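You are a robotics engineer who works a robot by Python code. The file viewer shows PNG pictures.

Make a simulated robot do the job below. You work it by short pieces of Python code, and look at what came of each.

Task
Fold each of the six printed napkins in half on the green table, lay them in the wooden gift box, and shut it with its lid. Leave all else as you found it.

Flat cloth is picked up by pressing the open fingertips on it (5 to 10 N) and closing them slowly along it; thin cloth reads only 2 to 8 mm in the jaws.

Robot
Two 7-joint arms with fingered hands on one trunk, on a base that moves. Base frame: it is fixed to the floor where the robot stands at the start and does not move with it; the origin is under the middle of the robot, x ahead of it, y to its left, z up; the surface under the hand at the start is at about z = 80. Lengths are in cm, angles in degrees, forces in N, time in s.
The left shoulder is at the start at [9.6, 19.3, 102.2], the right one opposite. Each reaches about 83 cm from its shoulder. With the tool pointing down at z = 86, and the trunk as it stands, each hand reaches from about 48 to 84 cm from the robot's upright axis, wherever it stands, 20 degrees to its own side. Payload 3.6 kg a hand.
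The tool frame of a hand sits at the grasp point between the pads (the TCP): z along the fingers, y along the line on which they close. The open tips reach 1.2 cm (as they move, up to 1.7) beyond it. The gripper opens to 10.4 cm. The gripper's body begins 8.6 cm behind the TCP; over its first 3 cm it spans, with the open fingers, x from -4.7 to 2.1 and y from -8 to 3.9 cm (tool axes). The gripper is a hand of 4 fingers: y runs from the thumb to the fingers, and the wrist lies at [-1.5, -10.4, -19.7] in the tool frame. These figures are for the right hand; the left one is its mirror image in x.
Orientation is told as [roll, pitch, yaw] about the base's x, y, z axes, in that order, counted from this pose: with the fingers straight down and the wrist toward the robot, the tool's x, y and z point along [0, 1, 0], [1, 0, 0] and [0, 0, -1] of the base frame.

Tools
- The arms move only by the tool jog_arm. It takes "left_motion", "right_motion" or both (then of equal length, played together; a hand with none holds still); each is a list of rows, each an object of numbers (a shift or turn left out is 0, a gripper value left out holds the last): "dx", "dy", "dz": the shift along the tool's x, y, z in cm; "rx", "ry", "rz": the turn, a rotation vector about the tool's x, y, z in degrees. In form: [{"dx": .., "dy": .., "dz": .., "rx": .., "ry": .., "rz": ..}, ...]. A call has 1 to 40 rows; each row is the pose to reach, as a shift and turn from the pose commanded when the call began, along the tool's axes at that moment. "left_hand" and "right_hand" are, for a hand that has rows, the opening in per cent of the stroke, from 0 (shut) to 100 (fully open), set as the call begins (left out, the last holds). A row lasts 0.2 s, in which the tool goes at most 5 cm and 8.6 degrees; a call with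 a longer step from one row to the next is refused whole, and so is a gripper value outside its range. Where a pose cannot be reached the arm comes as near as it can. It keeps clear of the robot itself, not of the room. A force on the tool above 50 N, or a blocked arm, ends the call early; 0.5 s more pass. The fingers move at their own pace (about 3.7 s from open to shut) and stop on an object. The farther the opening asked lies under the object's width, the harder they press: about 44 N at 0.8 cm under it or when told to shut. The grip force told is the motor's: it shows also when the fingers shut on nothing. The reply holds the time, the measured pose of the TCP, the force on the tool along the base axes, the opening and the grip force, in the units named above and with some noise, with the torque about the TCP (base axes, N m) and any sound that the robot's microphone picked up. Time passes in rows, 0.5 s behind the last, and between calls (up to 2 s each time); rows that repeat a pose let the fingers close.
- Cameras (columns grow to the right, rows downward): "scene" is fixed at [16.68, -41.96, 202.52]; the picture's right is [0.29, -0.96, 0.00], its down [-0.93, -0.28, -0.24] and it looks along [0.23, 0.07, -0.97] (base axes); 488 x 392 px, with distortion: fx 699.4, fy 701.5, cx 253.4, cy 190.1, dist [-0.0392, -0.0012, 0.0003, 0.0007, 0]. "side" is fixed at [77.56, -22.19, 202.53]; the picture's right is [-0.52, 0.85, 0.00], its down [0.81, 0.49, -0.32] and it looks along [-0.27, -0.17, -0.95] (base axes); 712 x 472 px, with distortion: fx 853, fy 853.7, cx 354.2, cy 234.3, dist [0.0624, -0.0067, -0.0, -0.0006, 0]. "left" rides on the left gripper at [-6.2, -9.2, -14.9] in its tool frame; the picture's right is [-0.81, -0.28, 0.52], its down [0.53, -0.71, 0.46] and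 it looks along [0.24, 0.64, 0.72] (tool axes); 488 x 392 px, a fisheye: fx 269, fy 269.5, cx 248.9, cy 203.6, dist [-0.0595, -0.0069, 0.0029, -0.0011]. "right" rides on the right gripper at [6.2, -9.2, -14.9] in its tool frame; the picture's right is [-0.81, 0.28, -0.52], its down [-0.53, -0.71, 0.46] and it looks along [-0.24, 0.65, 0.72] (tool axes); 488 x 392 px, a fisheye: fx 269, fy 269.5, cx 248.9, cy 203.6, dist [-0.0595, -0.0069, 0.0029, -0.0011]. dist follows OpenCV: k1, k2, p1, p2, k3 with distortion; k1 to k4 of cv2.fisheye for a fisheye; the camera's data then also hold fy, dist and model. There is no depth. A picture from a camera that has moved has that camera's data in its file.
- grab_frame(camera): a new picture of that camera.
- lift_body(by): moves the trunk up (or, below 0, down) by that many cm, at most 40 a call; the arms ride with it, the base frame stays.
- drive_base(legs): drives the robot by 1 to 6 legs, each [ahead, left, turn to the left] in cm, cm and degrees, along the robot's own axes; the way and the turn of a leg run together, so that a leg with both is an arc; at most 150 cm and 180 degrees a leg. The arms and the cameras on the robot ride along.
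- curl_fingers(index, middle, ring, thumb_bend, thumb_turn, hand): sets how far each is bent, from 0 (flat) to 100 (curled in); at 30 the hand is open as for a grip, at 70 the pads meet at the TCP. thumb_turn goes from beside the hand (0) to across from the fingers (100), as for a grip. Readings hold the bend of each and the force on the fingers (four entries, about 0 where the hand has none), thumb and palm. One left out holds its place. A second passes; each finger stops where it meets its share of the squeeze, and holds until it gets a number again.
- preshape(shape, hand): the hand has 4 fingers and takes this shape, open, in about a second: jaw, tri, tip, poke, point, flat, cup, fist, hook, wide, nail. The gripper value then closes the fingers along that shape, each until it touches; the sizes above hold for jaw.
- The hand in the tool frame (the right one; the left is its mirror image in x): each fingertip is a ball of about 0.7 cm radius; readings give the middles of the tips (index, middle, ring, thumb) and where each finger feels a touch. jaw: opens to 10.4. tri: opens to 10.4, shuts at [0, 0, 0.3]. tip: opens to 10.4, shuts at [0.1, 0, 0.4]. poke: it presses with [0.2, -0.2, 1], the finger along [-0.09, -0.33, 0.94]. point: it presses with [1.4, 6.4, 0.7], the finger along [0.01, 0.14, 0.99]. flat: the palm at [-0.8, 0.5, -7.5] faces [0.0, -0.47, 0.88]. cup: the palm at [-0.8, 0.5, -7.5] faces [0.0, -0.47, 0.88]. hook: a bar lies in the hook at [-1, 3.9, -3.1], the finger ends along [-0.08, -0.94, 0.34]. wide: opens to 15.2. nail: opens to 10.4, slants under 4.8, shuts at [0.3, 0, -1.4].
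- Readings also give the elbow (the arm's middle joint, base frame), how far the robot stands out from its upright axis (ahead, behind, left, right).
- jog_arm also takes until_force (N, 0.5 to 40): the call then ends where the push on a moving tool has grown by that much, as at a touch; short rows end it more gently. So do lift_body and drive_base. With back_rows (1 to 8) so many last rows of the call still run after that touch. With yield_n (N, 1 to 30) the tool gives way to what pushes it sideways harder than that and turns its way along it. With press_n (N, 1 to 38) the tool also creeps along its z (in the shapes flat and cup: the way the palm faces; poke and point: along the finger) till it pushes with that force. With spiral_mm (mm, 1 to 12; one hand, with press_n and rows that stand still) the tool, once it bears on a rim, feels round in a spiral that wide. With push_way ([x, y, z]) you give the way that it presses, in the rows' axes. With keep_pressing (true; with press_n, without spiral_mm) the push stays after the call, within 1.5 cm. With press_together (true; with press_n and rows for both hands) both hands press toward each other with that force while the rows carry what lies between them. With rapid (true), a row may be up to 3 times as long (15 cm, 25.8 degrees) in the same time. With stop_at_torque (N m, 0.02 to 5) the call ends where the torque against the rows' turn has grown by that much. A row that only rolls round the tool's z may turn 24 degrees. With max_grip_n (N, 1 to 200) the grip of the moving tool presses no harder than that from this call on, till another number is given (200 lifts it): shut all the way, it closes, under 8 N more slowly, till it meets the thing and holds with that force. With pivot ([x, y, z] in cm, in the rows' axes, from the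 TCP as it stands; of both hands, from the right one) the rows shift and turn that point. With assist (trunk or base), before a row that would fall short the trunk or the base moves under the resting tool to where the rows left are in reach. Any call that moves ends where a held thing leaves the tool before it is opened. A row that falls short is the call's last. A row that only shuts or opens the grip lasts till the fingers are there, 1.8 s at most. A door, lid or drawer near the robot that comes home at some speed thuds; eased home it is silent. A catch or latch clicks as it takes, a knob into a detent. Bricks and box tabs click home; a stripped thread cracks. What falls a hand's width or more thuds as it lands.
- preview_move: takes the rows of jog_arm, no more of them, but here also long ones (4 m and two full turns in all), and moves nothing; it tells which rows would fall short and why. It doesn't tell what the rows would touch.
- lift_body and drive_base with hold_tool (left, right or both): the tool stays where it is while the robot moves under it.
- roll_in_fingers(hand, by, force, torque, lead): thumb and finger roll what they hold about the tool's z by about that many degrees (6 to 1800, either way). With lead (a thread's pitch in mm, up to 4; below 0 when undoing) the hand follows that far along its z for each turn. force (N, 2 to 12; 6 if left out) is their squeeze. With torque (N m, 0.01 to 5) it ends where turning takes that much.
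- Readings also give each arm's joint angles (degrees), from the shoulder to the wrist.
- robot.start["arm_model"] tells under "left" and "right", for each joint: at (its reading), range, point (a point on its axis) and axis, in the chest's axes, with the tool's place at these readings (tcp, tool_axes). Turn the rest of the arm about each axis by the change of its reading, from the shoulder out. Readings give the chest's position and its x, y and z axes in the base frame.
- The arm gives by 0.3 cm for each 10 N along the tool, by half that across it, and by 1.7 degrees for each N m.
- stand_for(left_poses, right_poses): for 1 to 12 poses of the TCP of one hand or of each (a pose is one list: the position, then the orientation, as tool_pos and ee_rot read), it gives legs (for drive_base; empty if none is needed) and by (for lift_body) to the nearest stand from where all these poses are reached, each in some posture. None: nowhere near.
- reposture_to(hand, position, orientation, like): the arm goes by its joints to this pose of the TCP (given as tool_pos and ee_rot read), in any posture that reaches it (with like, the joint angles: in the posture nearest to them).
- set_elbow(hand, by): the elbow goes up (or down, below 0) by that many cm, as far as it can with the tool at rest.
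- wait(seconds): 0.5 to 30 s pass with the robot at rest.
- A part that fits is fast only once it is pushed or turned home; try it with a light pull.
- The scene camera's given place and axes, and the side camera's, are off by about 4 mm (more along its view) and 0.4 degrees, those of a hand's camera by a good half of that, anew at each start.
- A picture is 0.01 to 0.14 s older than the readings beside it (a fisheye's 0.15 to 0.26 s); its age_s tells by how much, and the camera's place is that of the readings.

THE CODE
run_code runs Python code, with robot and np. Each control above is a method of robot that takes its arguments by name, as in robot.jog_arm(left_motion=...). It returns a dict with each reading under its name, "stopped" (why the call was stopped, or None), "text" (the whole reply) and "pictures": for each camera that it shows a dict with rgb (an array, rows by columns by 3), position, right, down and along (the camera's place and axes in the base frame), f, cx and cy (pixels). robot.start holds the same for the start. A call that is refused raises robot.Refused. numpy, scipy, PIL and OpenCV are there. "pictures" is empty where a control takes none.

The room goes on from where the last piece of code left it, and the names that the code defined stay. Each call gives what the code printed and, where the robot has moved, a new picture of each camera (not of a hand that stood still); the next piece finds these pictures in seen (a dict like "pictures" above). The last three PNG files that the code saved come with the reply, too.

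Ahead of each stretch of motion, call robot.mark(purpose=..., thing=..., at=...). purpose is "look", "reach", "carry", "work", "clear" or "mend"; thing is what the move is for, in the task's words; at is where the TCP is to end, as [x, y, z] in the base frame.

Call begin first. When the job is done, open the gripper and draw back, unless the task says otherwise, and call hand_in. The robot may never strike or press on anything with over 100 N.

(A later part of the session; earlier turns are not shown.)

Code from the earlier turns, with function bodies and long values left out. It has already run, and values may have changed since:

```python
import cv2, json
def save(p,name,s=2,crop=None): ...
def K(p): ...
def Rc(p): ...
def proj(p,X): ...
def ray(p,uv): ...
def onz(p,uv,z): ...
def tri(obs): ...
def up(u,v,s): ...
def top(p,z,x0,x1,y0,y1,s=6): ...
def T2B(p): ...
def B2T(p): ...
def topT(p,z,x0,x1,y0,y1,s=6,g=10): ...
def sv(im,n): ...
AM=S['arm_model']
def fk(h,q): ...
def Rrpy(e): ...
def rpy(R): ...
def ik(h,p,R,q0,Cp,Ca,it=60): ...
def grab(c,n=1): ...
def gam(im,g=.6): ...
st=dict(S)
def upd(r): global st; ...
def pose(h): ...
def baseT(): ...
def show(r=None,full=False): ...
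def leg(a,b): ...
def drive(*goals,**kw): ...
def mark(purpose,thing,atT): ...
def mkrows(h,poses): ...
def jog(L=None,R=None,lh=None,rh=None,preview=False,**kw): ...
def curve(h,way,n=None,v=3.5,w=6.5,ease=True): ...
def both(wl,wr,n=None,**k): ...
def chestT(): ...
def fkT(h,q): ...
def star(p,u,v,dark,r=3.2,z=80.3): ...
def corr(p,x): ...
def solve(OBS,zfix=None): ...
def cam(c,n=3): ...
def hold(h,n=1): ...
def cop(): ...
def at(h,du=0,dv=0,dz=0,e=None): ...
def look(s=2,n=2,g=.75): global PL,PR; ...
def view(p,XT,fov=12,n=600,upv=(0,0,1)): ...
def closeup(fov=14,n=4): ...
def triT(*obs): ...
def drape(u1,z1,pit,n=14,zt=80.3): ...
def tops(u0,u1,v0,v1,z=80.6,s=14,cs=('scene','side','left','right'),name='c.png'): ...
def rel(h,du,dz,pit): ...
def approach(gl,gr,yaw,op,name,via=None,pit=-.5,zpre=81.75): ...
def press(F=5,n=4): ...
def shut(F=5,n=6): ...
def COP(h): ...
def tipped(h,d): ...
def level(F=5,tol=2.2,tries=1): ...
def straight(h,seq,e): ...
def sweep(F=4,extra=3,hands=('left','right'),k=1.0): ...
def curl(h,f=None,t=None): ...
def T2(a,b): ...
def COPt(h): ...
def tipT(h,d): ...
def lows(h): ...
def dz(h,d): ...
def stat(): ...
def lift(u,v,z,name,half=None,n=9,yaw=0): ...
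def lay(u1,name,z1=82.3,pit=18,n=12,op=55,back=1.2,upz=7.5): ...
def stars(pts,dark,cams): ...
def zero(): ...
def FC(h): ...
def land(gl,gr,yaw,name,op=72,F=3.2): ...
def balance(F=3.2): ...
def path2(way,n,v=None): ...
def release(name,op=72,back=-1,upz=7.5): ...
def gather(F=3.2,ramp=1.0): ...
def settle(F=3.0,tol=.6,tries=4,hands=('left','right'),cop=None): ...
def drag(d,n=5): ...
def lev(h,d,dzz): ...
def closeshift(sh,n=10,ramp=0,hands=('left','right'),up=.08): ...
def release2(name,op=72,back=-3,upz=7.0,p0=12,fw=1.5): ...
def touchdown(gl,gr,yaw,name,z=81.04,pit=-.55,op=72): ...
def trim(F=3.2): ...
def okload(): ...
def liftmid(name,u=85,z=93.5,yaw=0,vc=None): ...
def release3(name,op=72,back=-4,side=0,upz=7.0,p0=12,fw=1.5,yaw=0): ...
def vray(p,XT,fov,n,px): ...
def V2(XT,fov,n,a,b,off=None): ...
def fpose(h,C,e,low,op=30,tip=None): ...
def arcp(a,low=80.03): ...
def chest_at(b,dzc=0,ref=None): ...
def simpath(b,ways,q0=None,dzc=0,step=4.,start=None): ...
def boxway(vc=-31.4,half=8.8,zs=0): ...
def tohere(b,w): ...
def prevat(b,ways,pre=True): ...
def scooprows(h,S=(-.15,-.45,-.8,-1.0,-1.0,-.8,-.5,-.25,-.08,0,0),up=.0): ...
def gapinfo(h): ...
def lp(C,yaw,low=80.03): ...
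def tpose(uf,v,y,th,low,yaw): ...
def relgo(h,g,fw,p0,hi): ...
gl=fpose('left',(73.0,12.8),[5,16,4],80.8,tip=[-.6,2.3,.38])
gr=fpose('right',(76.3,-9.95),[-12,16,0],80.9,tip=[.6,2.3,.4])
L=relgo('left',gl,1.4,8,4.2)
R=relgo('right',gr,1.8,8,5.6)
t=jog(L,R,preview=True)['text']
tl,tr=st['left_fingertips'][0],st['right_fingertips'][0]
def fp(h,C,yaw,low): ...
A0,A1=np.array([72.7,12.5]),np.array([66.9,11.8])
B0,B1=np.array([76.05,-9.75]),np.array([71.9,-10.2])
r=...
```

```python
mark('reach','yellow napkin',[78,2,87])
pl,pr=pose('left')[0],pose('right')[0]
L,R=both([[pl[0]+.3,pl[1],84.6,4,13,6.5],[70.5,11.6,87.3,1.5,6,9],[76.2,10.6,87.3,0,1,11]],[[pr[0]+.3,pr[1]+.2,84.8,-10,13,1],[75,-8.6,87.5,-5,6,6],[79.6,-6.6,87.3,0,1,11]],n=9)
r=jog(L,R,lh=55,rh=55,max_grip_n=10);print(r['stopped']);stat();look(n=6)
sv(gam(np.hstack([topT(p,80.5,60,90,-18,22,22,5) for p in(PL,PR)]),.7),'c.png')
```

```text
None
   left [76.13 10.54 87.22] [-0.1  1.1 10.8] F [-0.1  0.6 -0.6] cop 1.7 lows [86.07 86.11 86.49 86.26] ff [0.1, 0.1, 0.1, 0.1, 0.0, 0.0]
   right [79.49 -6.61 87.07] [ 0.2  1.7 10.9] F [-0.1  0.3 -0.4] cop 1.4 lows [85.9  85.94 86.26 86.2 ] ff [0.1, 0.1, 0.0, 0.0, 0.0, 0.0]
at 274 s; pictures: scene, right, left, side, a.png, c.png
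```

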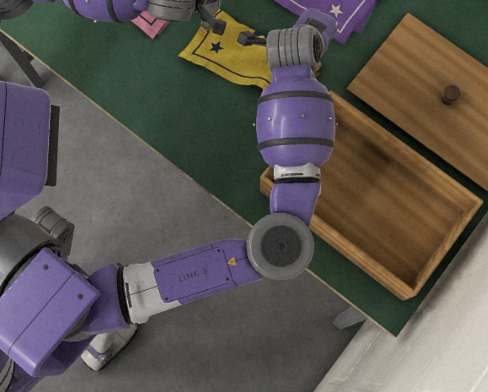

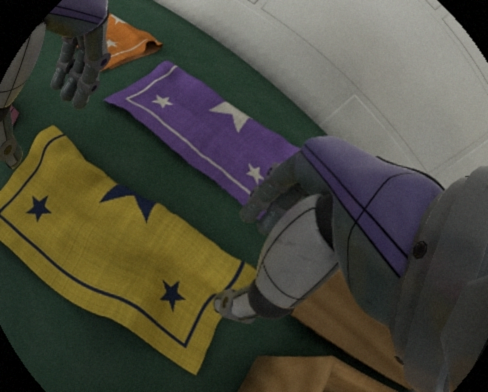

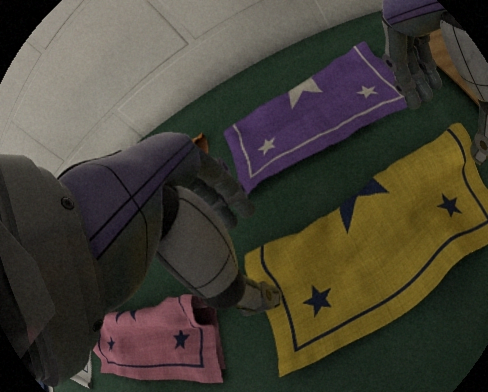

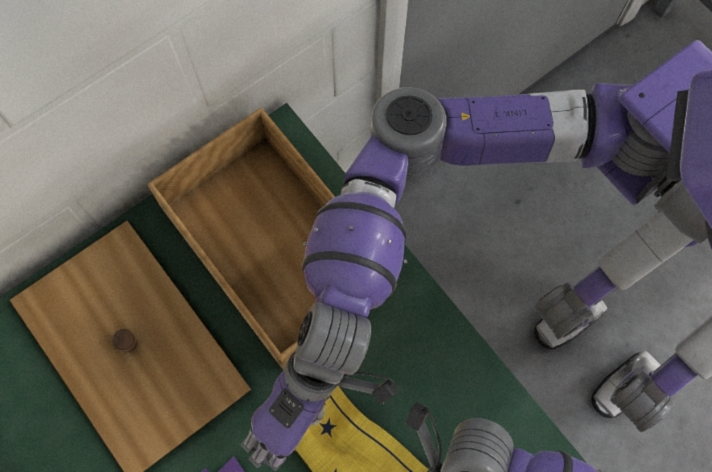

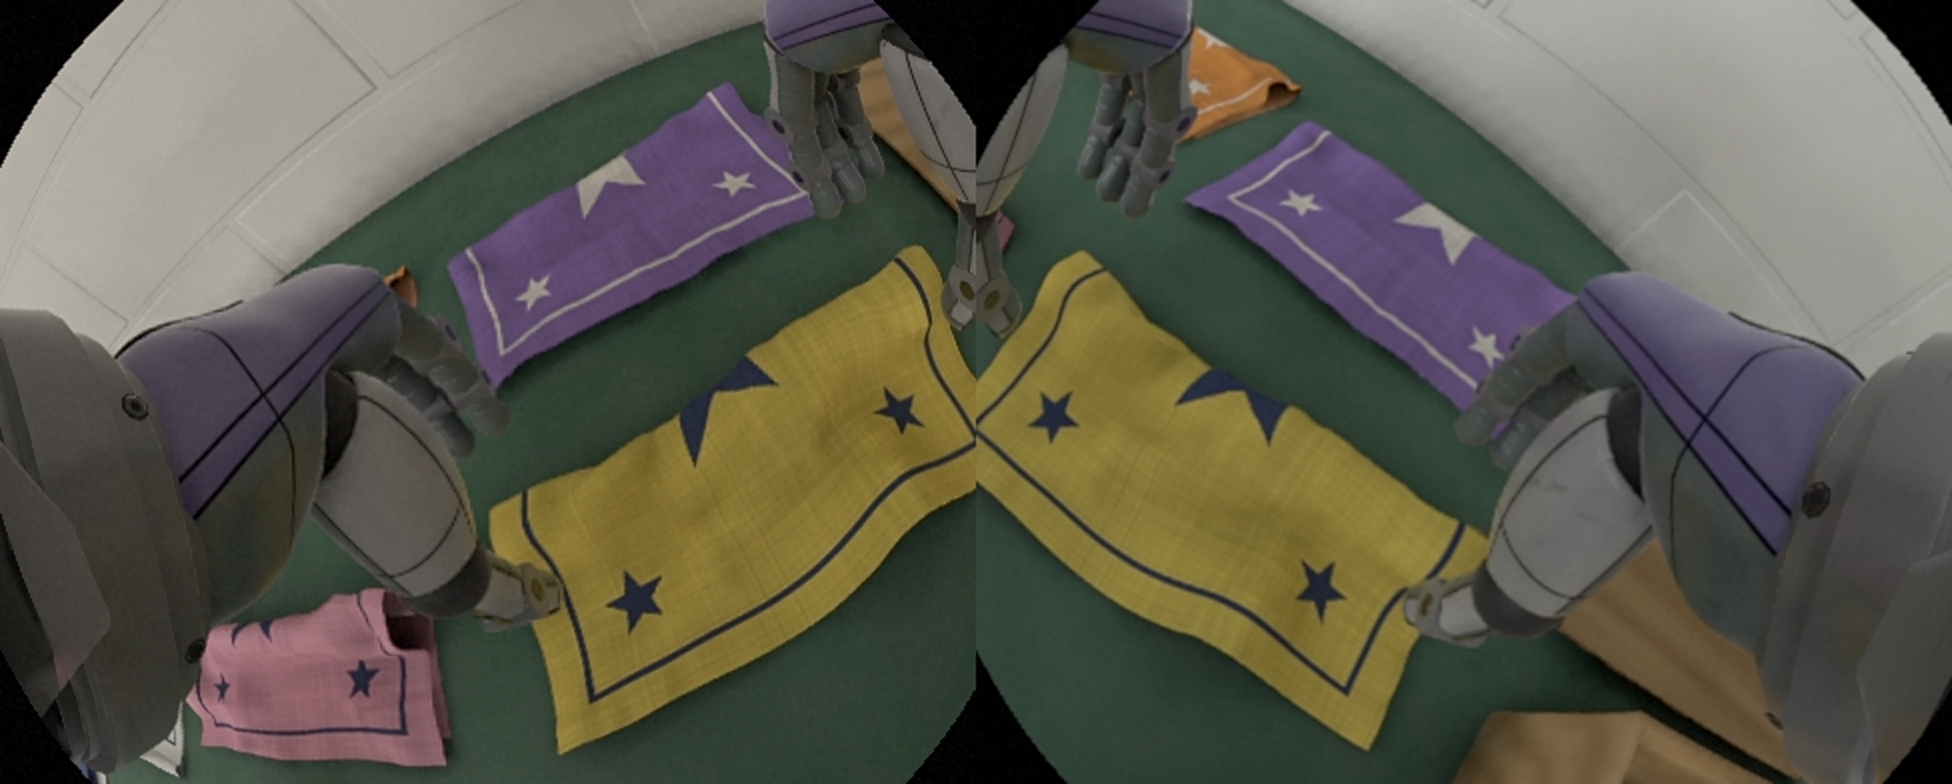

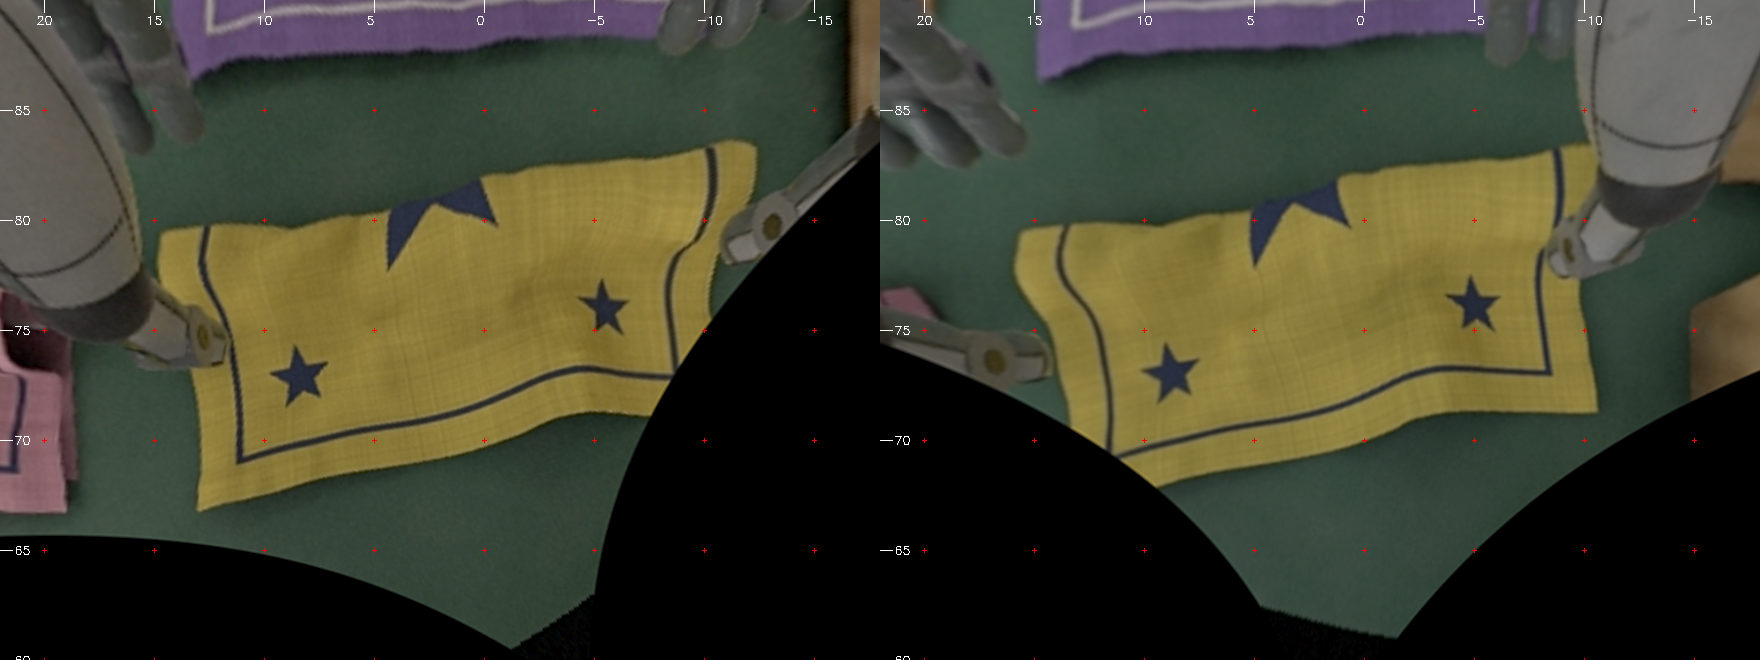

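```python
from scipy.ndimage import gaussian_filter1d
def profile(u0,u1,vf,dark,w=2.2,z0=81.2,du=.5,P=None):
    """3D trace of a printed side line; vf(u) = rough v of the line"""
    A,B=P or (PL,PR);b=A['position']-B['position'];b/=np.linalg.norm(b);t=np.arange(-w,w,.04);out=[]
    for u in np.arange(u0,u1,du):
        X0=T2B([u,vf(u),z0]);obs=[];q=[]
        for p in(A,B):
            uv=proj(p,X0+t[:,None]*b).astype(np.float32)
            im=cv2.remap(p['rgb'],uv[None,:,0],uv[None,:,1],cv2.INTER_CUBIC)[0].astype(float)
            g=np.log(im.sum(1)+20) if dark else np.log(im.min(1)+10)
            s=gaussian_filter1d(g,2.5);k=11
            r_=np.minimum(np.roll(s,k)-s,np.roll(s,-k)-s) if dark else np.minimum(s-np.roll(s,k),s-np.roll(s,-k))
            r_[:k]=-9;r_[-k:]=-9;i=r_.argmax();q.append(r_[i]);obs.append((p,uv[i].astype(float)))
        if min(q)>.12:
            X,e=tri(obs);out.append(np.r_[B2T(X),min(q)])
    return np.array(out)
def pp(a): print(' '.join('(%.1f %.1f %.1f)'%tuple(x[:3]) for x in a))
pp(profile(69,82,lambda u:11.2+(u-69)*.17,True));pp(profile(73,86,lambda u:-8.4,True))
```

```text
(70.1 10.4 82.4) (70.6 10.5 82.2) (71.1 10.5 82.1) (71.6 10.5 82.1) (72.1 10.7 82.0) (72.6 10.7 82.1) (73.1 10.7 82.1) (73.5 10.8 82.1) (74.0 10.9 82.1) (75.7 14.5 76.7) (74.9 11.1 82.2) (75.3 11.2 82.4) (75.7 11.4 82.5) (75.9 11.4 83.0) (76.1 11.3 83.5) (76.3 11.2 84.0) (76.7 11.2 84.1) (77.0 10.9 84.5) (77.6 11.0 84.2)
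(73.2 -8.8 78.8) (72.5 -6.1 85.2) (73.7 -7.9 81.9) (74.2 -7.9 81.8) (74.7 -7.7 81.9) (75.1 -7.7 81.9) (75.6 -7.6 82.1) (76.0 -7.5 82.1) (76.4 -7.4 82.3) (76.7 -7.3 82.8) (77.0 -7.3 83.3) (78.3 -8.7 82.1) (79.6 -9.8 80.8) (77.7 -7.3 85.2) (78.2 -7.4 85.2) (78.6 -7.5 85.2) (79.0 -7.5 85.3) (79.4 -7.4 85.3) (79.8 -7.4 85.2) (80.7 -7.6 84.4)
at 274 s; pictures: none, as the robot has not moved
```

```python
S1=cam('scene',8);S2=cam('side',8)
sv(gam(np.vstack([np.hstack([topT(p,82.7,64,88,-16,20,22,5) for p in(S1,S2)]),np.hstack([topT(p,82.7,64,88,-16,20,22,5) for p in(PL,PR)])]),.7),'c.png')
```

```text
at 274 s; pictures: c.png
```

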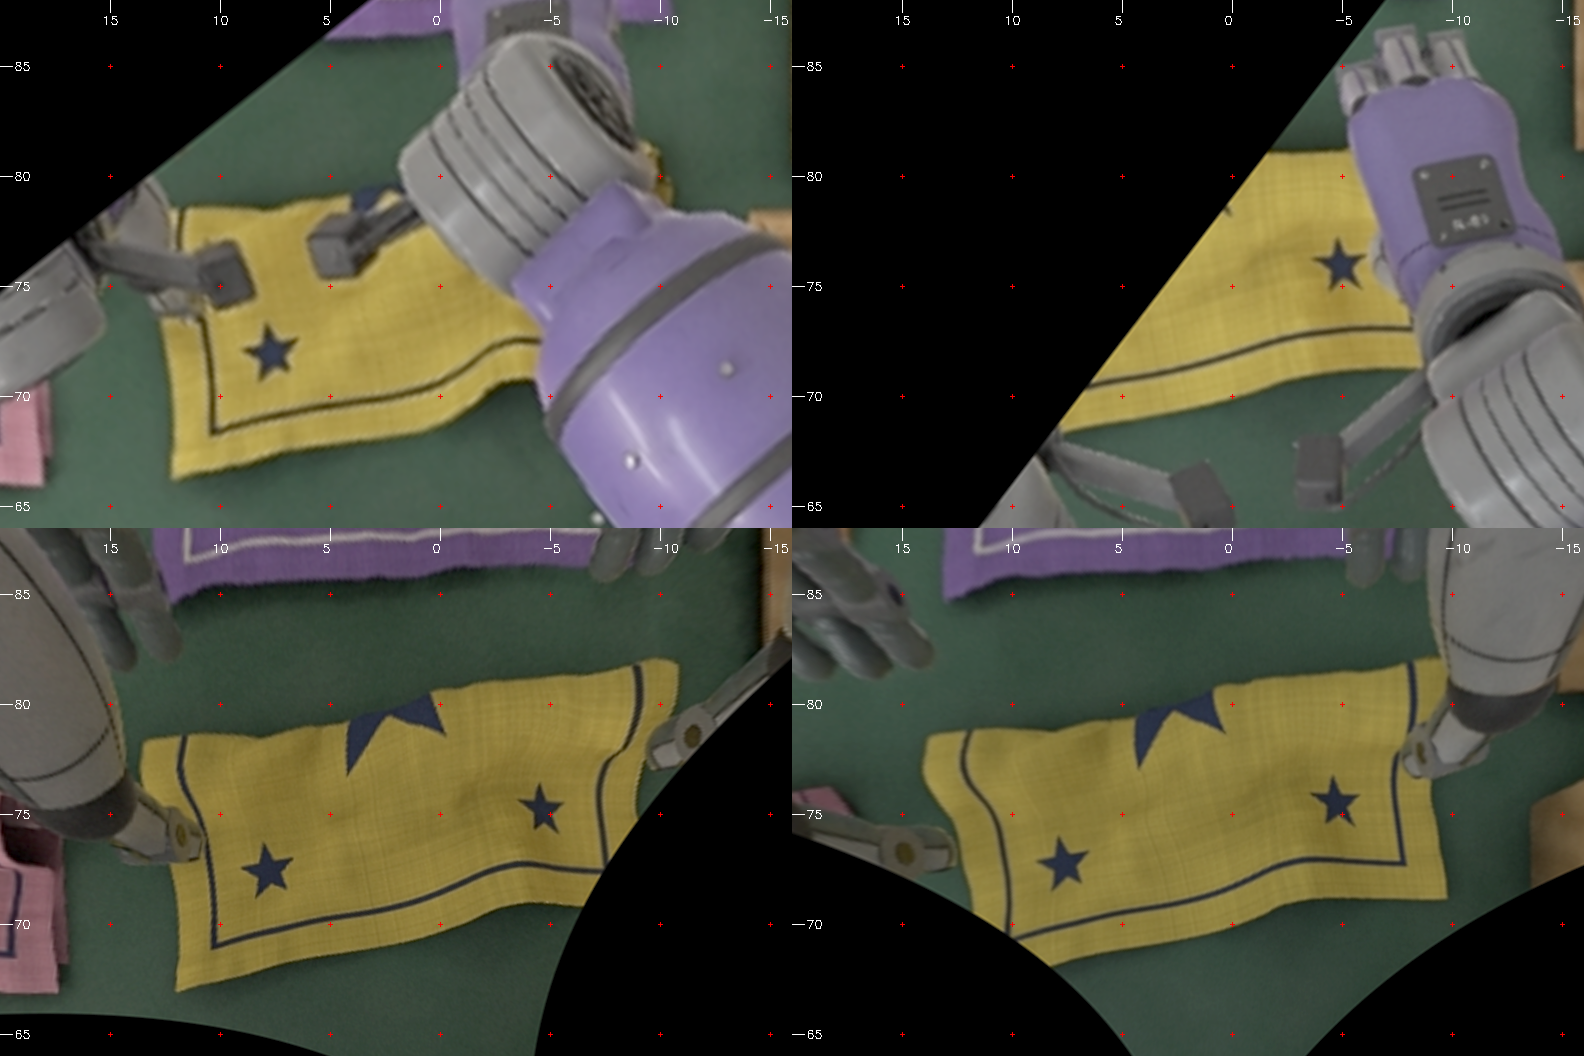

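```python
def grab2(gl,gr,yaw,name,z=81.92,pit=12,op=50,S=None,n=None,pre=True):
    zero();c=(np.array(gl)+gr)/2
    mark('reach',name,[c[0],c[1],z])
    W=[]
    for h,g in(('left',gl),('right',gr)):
        p=pose(h)[0];d=np.array(g)-p[:2];D=np.linalg.norm(d);w=[]
        if D>2.5 and p[2]>87.5: w.append([*(np.array(g)-d/D*min(.7,D/4)),85.8,0,pit*.85,yaw])
        W.append(w+[[*g,z,0,pit,yaw]])
    L,R=both(*W,n=n);r=jog(L,R,lh=op,rh=op,max_grip_n=10)
    print(r['stopped'],[(pose(h)[0].round(2),FC(h),lows(h)) for h in('left','right')]);return r
def shut2(name,S=(0,)*9,up=0):
    c=(pose('left')[0]+pose('right')[0])/2;mark('reach',name,c)
    r=jog(scooprows('left',S,up),scooprows('right',S,up),lh=0,rh=0,max_grip_n=10)
    print(r['stopped'],[(FC(h),gapinfo(h)) for h in('left','right')]);return r
r=grab2((77.15,10.1),(79.7,-7.2),9,'yellow napkin',n=6)
if not r['stopped'] and all(FC(h)[0]<2.5 for h in('left','right')):
    shut2('yellow napkin')
closeup(16)
sv(gam(np.hstack([topT(p,80.5,60,90,-18,22,22,5) for p in(PL,PR)]),.7),'c.png')
```

```text
None [(array([77.15, 10.15, 81.89]), (1.5, 0.8), array([80.06, 80.11, 80.33, 81.61])), (array([79.73, -7.28, 81.92]), (0.3, -1.7), array([80.1 , 80.16, 80.52, 81.67]))]
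None [((1.5, -3.7), ([1.45, 1.32], -0.69, 0.0, 10.0)), ((0.4, -2.2), ([1.42, 1.62], -1.04, 0.0, 9.9))]
at 280 s; pictures: scene, right, left, side, a.png, b.png, c.png
```

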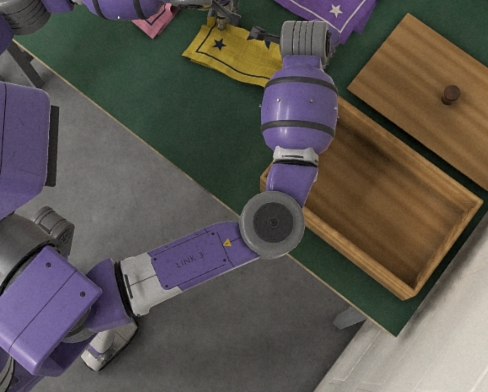

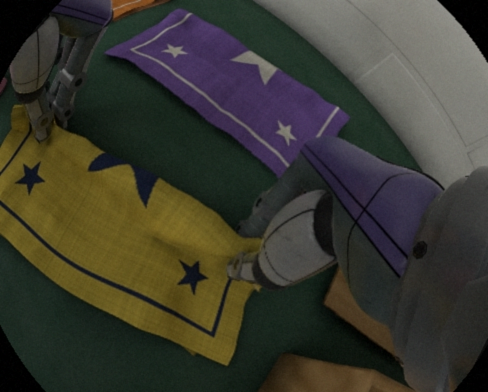

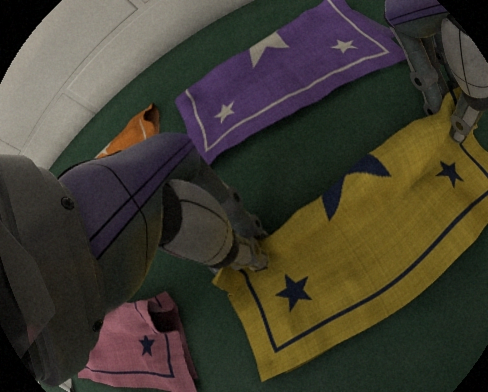

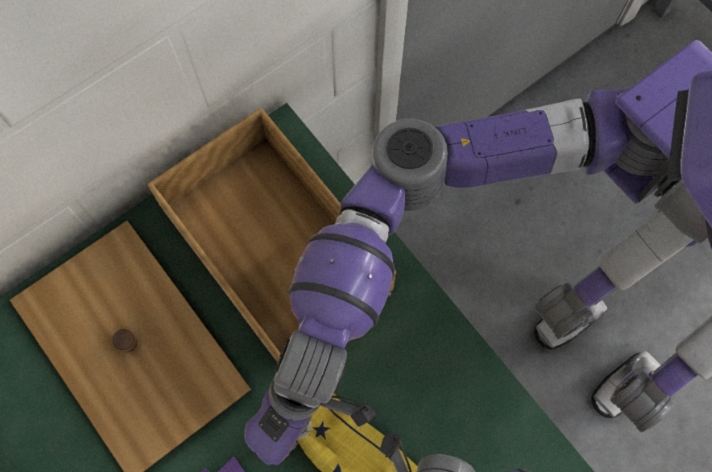

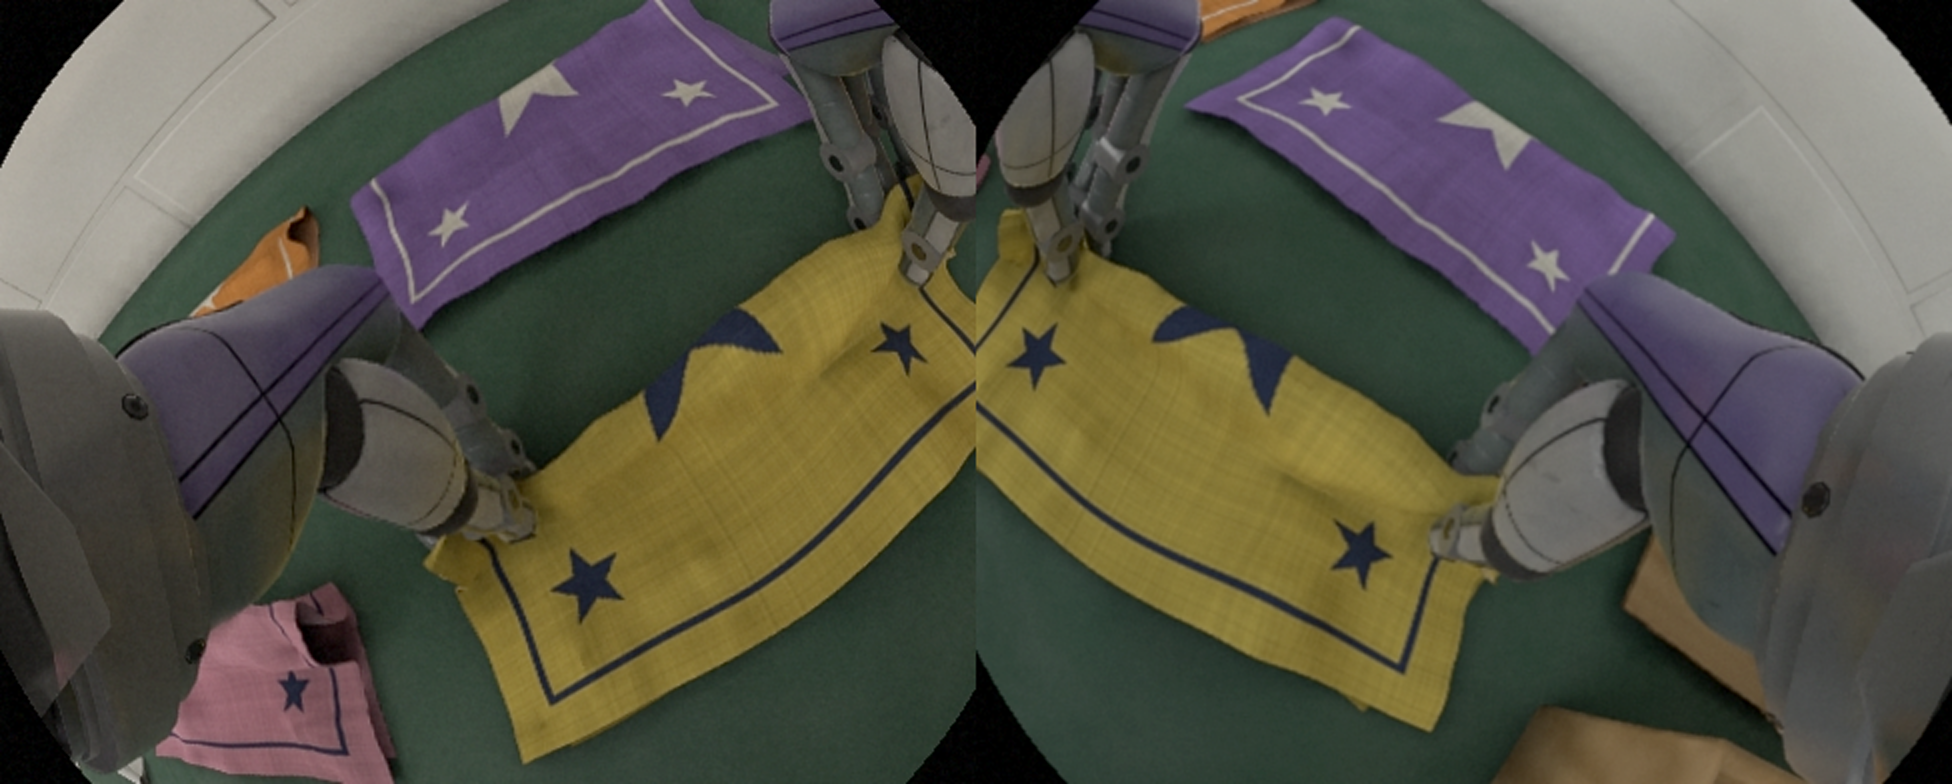

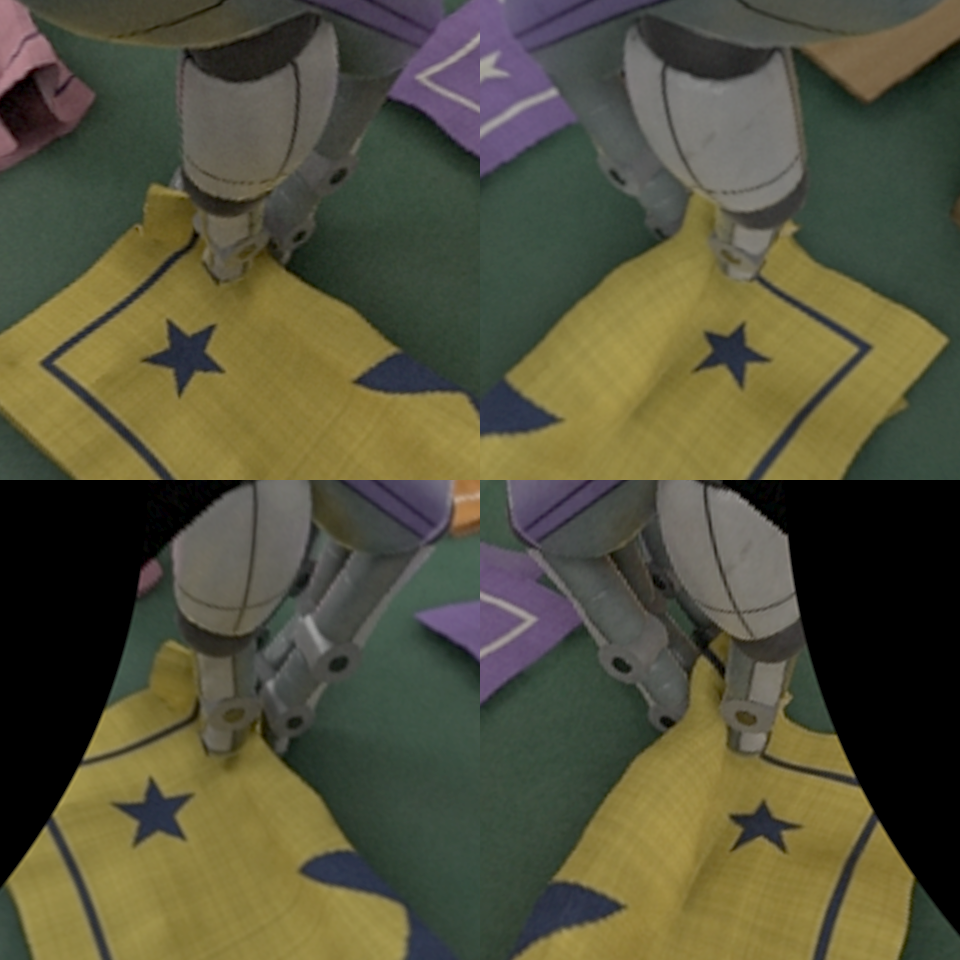

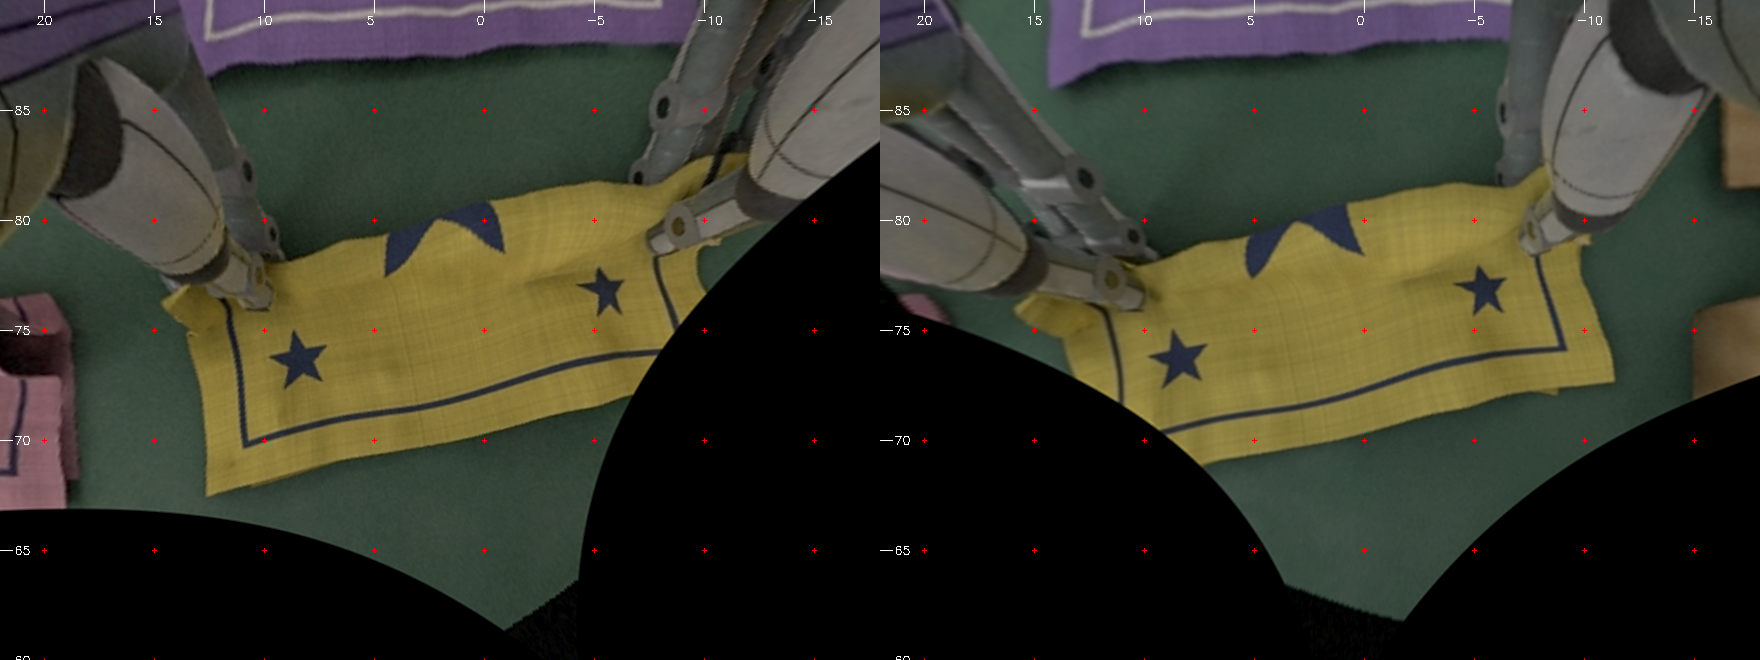

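```python
S1=cam('scene',10);S2=cam('side',10)
im=S2['rgb'][0:260,230:500];sv(gam(cv2.resize(im,None,fx=4,fy=4,interpolation=cv2.INTER_CUBIC),.9),'b.png')
sv(gam(np.hstack([topT(p,89.4,48,84,-56,-10,20,5) for p in(S1,S2)]),.8),'c.png')
sv(gam(np.hstack([topT(p,0,0,90,-75,-25,9,10) for p in(S1,S2)]),.8),'d.png')
print(B2T(S2['position']).round(1),B2T(S1['position']).round(1))
```

```text
[ 80.5   7.1 202.7] [ 30.8 -33.  201.8]
at 280 s; pictures: b.png, c.png, d.png
```

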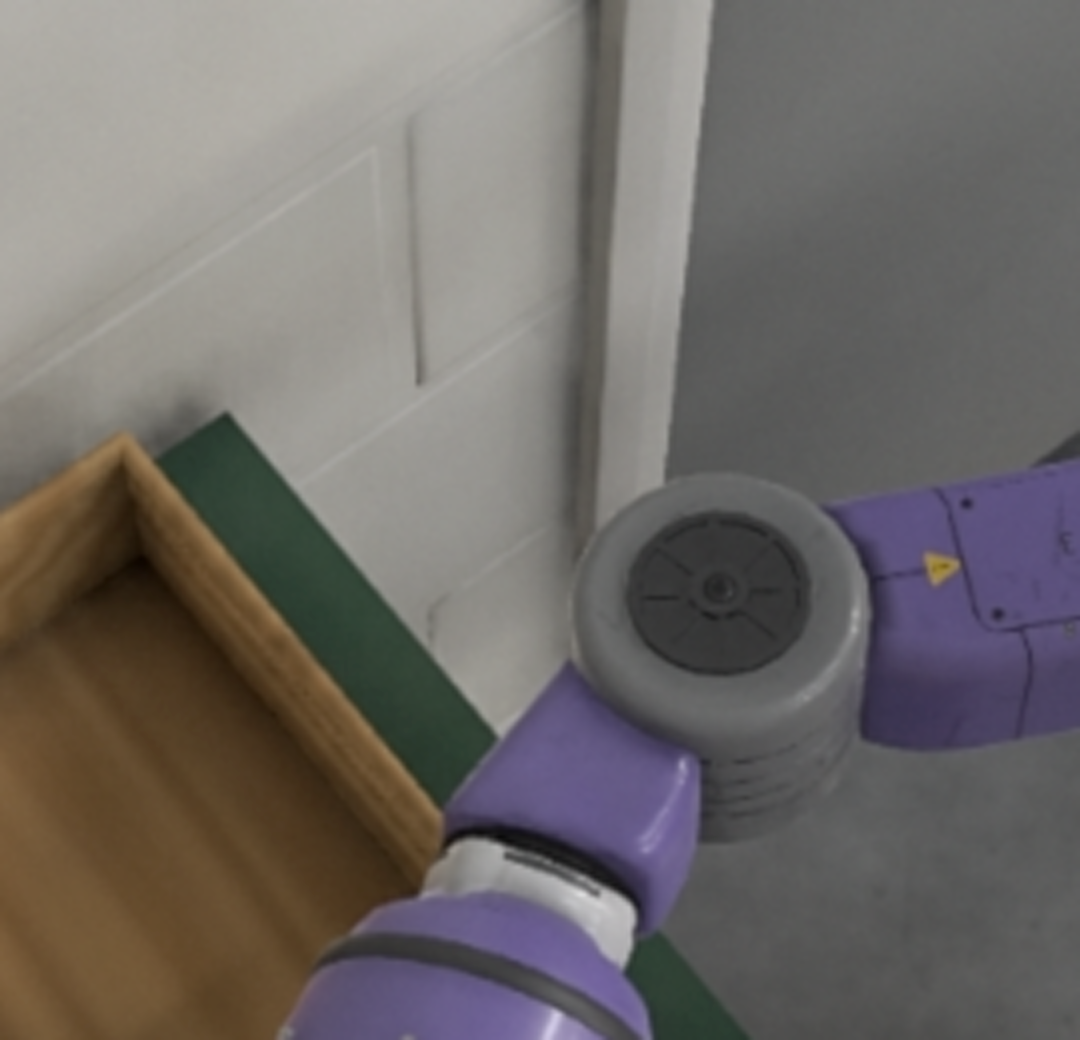

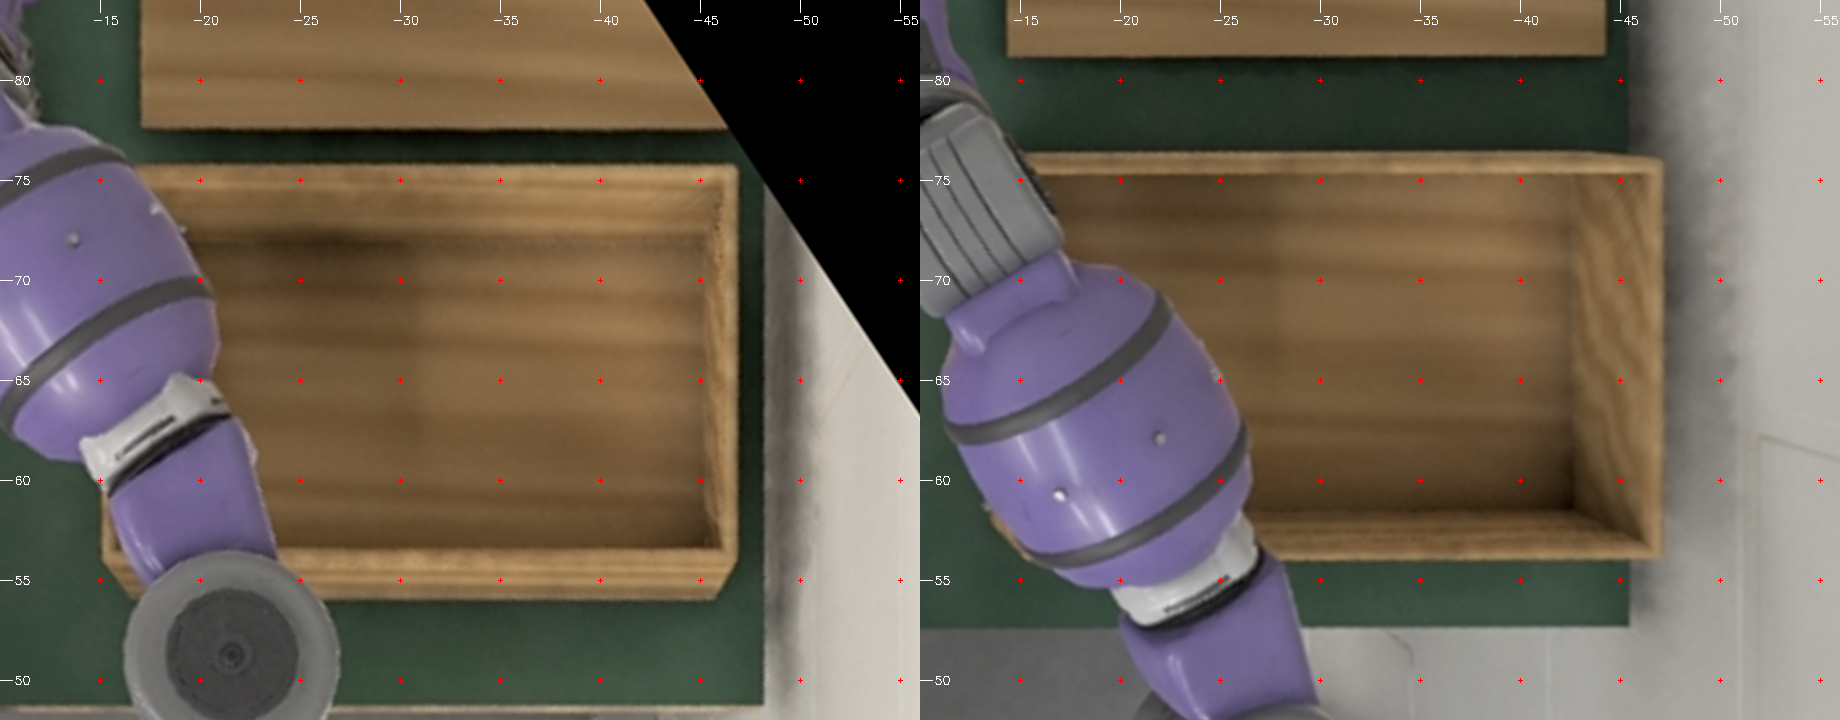

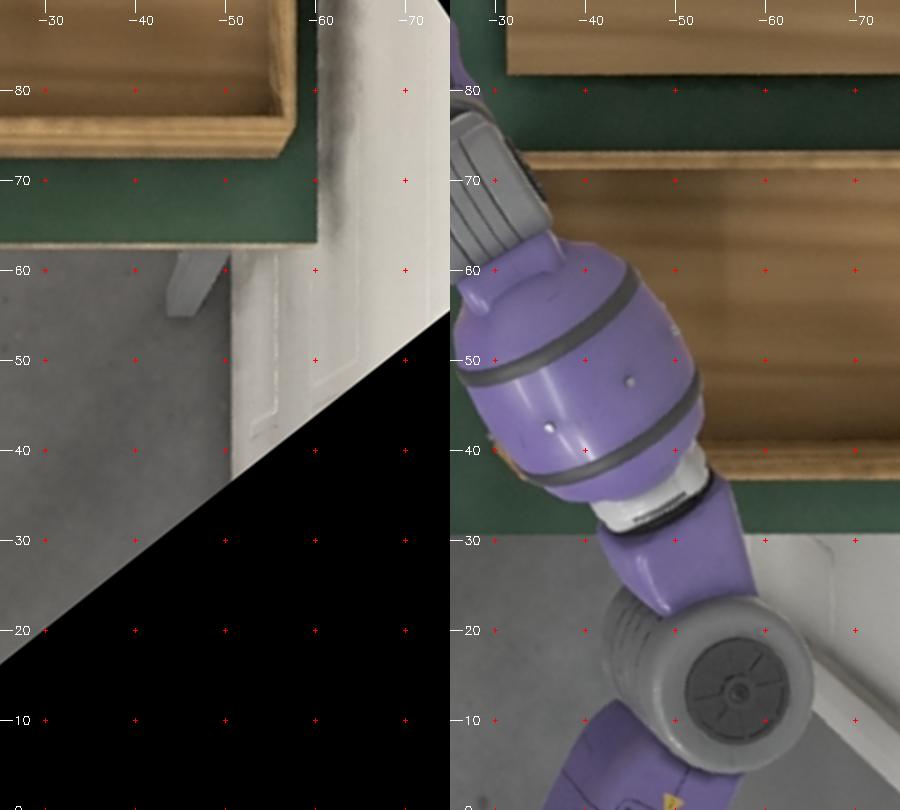

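```python
c=B2T(S2['position']);D=[]
for x in(375.5,383,402.5):
    d=B2T(ray(S2,np.array([[x,50.]]))[0]);D.append(d[:2]/np.linalg.norm(d[:2]))
uf=c[0]+D[0][0]*(-50.7-c[1])/D[0][1];vf=c[1]+D[1][1]*(uf-c[0])/D[1][0];print('frame u',uf.round(1),'front v',vf.round(1),'to u',(c[0]+D[2][0]*(vf-c[1])/D[2][1]).round(1))
BS=np.array([16,13,-28.]);VC=-31.1
def boxpath(half,zs=0,uend=68.3):
    P=[(51,101.5,-14),(51.8,97.3,-11),(57.5,95.3,-8),(62.8,91+zs*.3,-4),(uend-1.9,86+zs*.75,0),(uend,83.1+zs,2)]
    return {h:[[u,VC+s*half,z,0,pi,0] for u,z,pi in P] for h,s in(('left',1),('right',-1))}
half=np.linalg.norm(pose('left')[0]-pose('right')[0])/2;print(half)
for BS in(np.array(b) for b in([16,13,-28.],[14,13,-25.],[18,14,-32.],[15,14,-30.])):
    W=boxpath(half);W={h:W[h]+[[70.5,W[h][0][1],83.3,0,-2,0],[69,W[h][0][1],93,0,-5,0]] for h in W}
    o=simpath(BS,W,step=3)
    rg=np.array(AM['left']['range'])
    print(BS,'errs',round(o['left']['err'],2),round(o['right']['err'],2),'min v elbow/wrist',o['right']['PT'][:,3,1].min().round(1),o['right']['PT'][:,5,1].min().round(1),'elbow u',o['right']['E'][-25:,0].min().round(),o['right']['E'][-25:,0].max().round())
    for h in o:
        Q=np.array(o[h]['Q']);print('   ',h,np.minimum(Q-rg[:,0],rg[:,1]-Q).min(0).round(),'elb end',o[h]['E'][-6].round())
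    print('   ',prevat(BS,W,pre=False)[:200])
```

```text
frame u 31.4 front v -48.8 to u 27.0
8.813367687779744
[ 16.  13. -28.] errs 0.27 0.0 min v elbow/wrist -39.9 -41.4 elbow u 11.0 31.0
    left [11.  9. 43. 58. 86.  1. 53.] elb end [ 59.   8. 107.]
    right [ 38.  59.  68.  40.  67.  49. 165.] elb end [ 30. -36. 101.]
    every row is in reach
[ 14.  13. -25.] errs 0.28 0.0 min v elbow/wrist -39.9 -41.4 elbow u 11.0 31.0
    left [14.  7. 47. 58. 92.  1. 58.] elb end [ 56.   8. 105.]
    right [ 38.  60.  69.  41.  68.  49. 163.] elb end [ 30. -36. 101.]
    every row is in reach
[ 18.  14. -32.] errs 0.29 0.0 min v elbow/wrist -38.8 -41.4 elbow u 11.0 31.0
    left [ 9. 10. 40. 57. 82.  1. 49.] elb end [ 62.   8. 108.]
    right [ 39.  56.  69.  42.  66.  49. 163.] elb end [ 30. -35. 101.]
    every row is in reach
[ 15.  14. -30.] errs 0.31 0.0 min v elbow/wrist -38.8 -41.4 elbow u 11.0 32.0
    left [12. 10. 44. 59. 88.  1. 54.] elb end [ 59.   8. 106.]
    right [ 38.  52.  69.  45.  68.  49. 159.] elb end [ 31. -34. 101.]
    every row is in reach
at 280 s; pictures: scene, side
```

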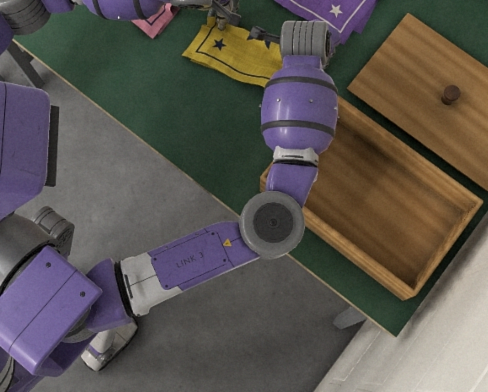

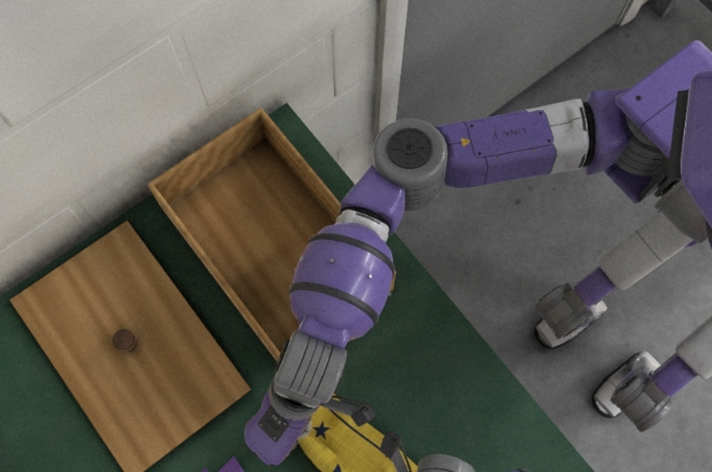

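```python
def wallclear(PT):
    best=99
    for pts in PT:
        e,w=pts[3],pts[5]
        for f,r_ in((0,7),(.3,4.8),(.5,6.7),(.62,6.8),(.75,6.3),(1,5.8)):
            c=e+(w-e)*f;d1=c[1]+50.7-r_
            du=max(27-c[0],0,c[0]-31.4);d2=np.hypot(du,c[1]+48.8)-r_
            best=min(best,d1,d2)
    return round(best,1)
def boxpath(half,zs=0,uend=68.3):
    P=[(52,101.5,2.5,-22,-5),(52.3,97.3,1.8,-19,-4),(57.5,95.3,.5,-14,-3),(62.8,91+zs*.3,0,-8,-2),(uend-1.9,86+zs*.75,0,-2,0),(uend,83.1+zs,0,2,2)]
    return {h:[[u,VC+dv+s*half,z,0,pl if s>0 else pr,0] for u,z,dv,pl,pr in P] for h,s in(('left',1),('right',-1))}
for BS in(np.array(b) for b in([16,15,-30.],[17,16,-33.],[19,16,-35.],[20,17,-38.],[15,15,-33.])):
    W=boxpath(half);W={h:W[h]+[[70.5,W[h][-1][1],83.3,0,-2,0],[69,W[h][-1][1],93,0,-5,0]] for h in W}
    o=simpath(BS,W,step=3)
    print(BS,'errs',round(o['left']['err'],2),round(o['right']['err'],2),'wall',wallclear(o['right']['PT']))
    for h in o:
        Q=np.array(o[h]['Q']);print('   ',h,np.minimum(Q-rg[:,0],rg[:,1]-Q).min(0).round(),'elb end',o[h]['E'][-6].round(),'q6',Q[:,5].round())
    print('   ',prevat(BS,W,pre=False)[:200])
```

```text
[ 16.  15. -30.] errs 0.31 0.0 wall 2.8
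    left [ 8. 10. 40. 55. 87.  1. 49.] elb end [ 59.   8. 107.] q6 [-114. -111. -104.  -96.  -89.  -85.  -84.  -91.]
    right [ 34.  54.  70.  47.  69.  38. 158.] elb end [ 31. -33. 101.] q6 [-77. -72. -71. -66. -62. -62. -58. -64.]
    every row is in reach
[ 17.  16. -33.] errs 0.38 0.0 wall 3.3
    left [ 6. 11. 38. 55. 85.  1. 47.] elb end [ 60.   8. 108.] q6 [-114. -111. -104.  -96.  -89.  -85.  -84.  -92.]
    right [ 35.  50.  70.  44.  69.  38. 154.] elb end [ 31. -32. 101.] q6 [-77. -72. -71. -66. -63. -62. -58. -65.]
    every row is in reach
[ 19.  16. -35.] errs 0.35 0.0 wall 3.3
    left [ 4. 10. 35. 53. 80.  1. 43.] elb end [ 62.   7. 109.] q6 [-114. -111. -104.  -97.  -90.  -86.  -85.  -92.]
    right [ 35.  51.  70.  48.  68.  38. 156.] elb end [ 31. -33. 101.] q6 [-77. -72. -71. -66. -63. -62. -58. -65.]
    every row is in reach
[ 20.  17. -38.] errs 0.34 0.0 wall 3.5
    left [ 3. 11. 33. 53. 78.  1. 42.] elb end [ 63.   7. 110.] q6 [-114. -111. -105.  -97.  -90.  -86.  -85.  -93.]
    right [ 35.  46.  71.  44.  67.  38. 152.] elb end [ 32. -31. 101.] q6 [-77. -73. -71. -67. -63. -62. -59. -65.]
    every row is in reach
[ 15.  15. -33.] errs 0.36 0.0 wall 3.0
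    left [ 8. 14. 39. 52. 87.  1. 48.] elb end [ 59.   8. 108.] q6 [-114. -111. -104.  -96.  -89.  -85.  -84.  -91.]
    right [ 35.  44.  71.  37.  70.  39. 152.] elb end [ 32. -31. 101.] q6 [-76. -72. -70. -66. -63. -62. -58. -64.]
    every row is in reach
at 280 s; pictures: scene, side
```

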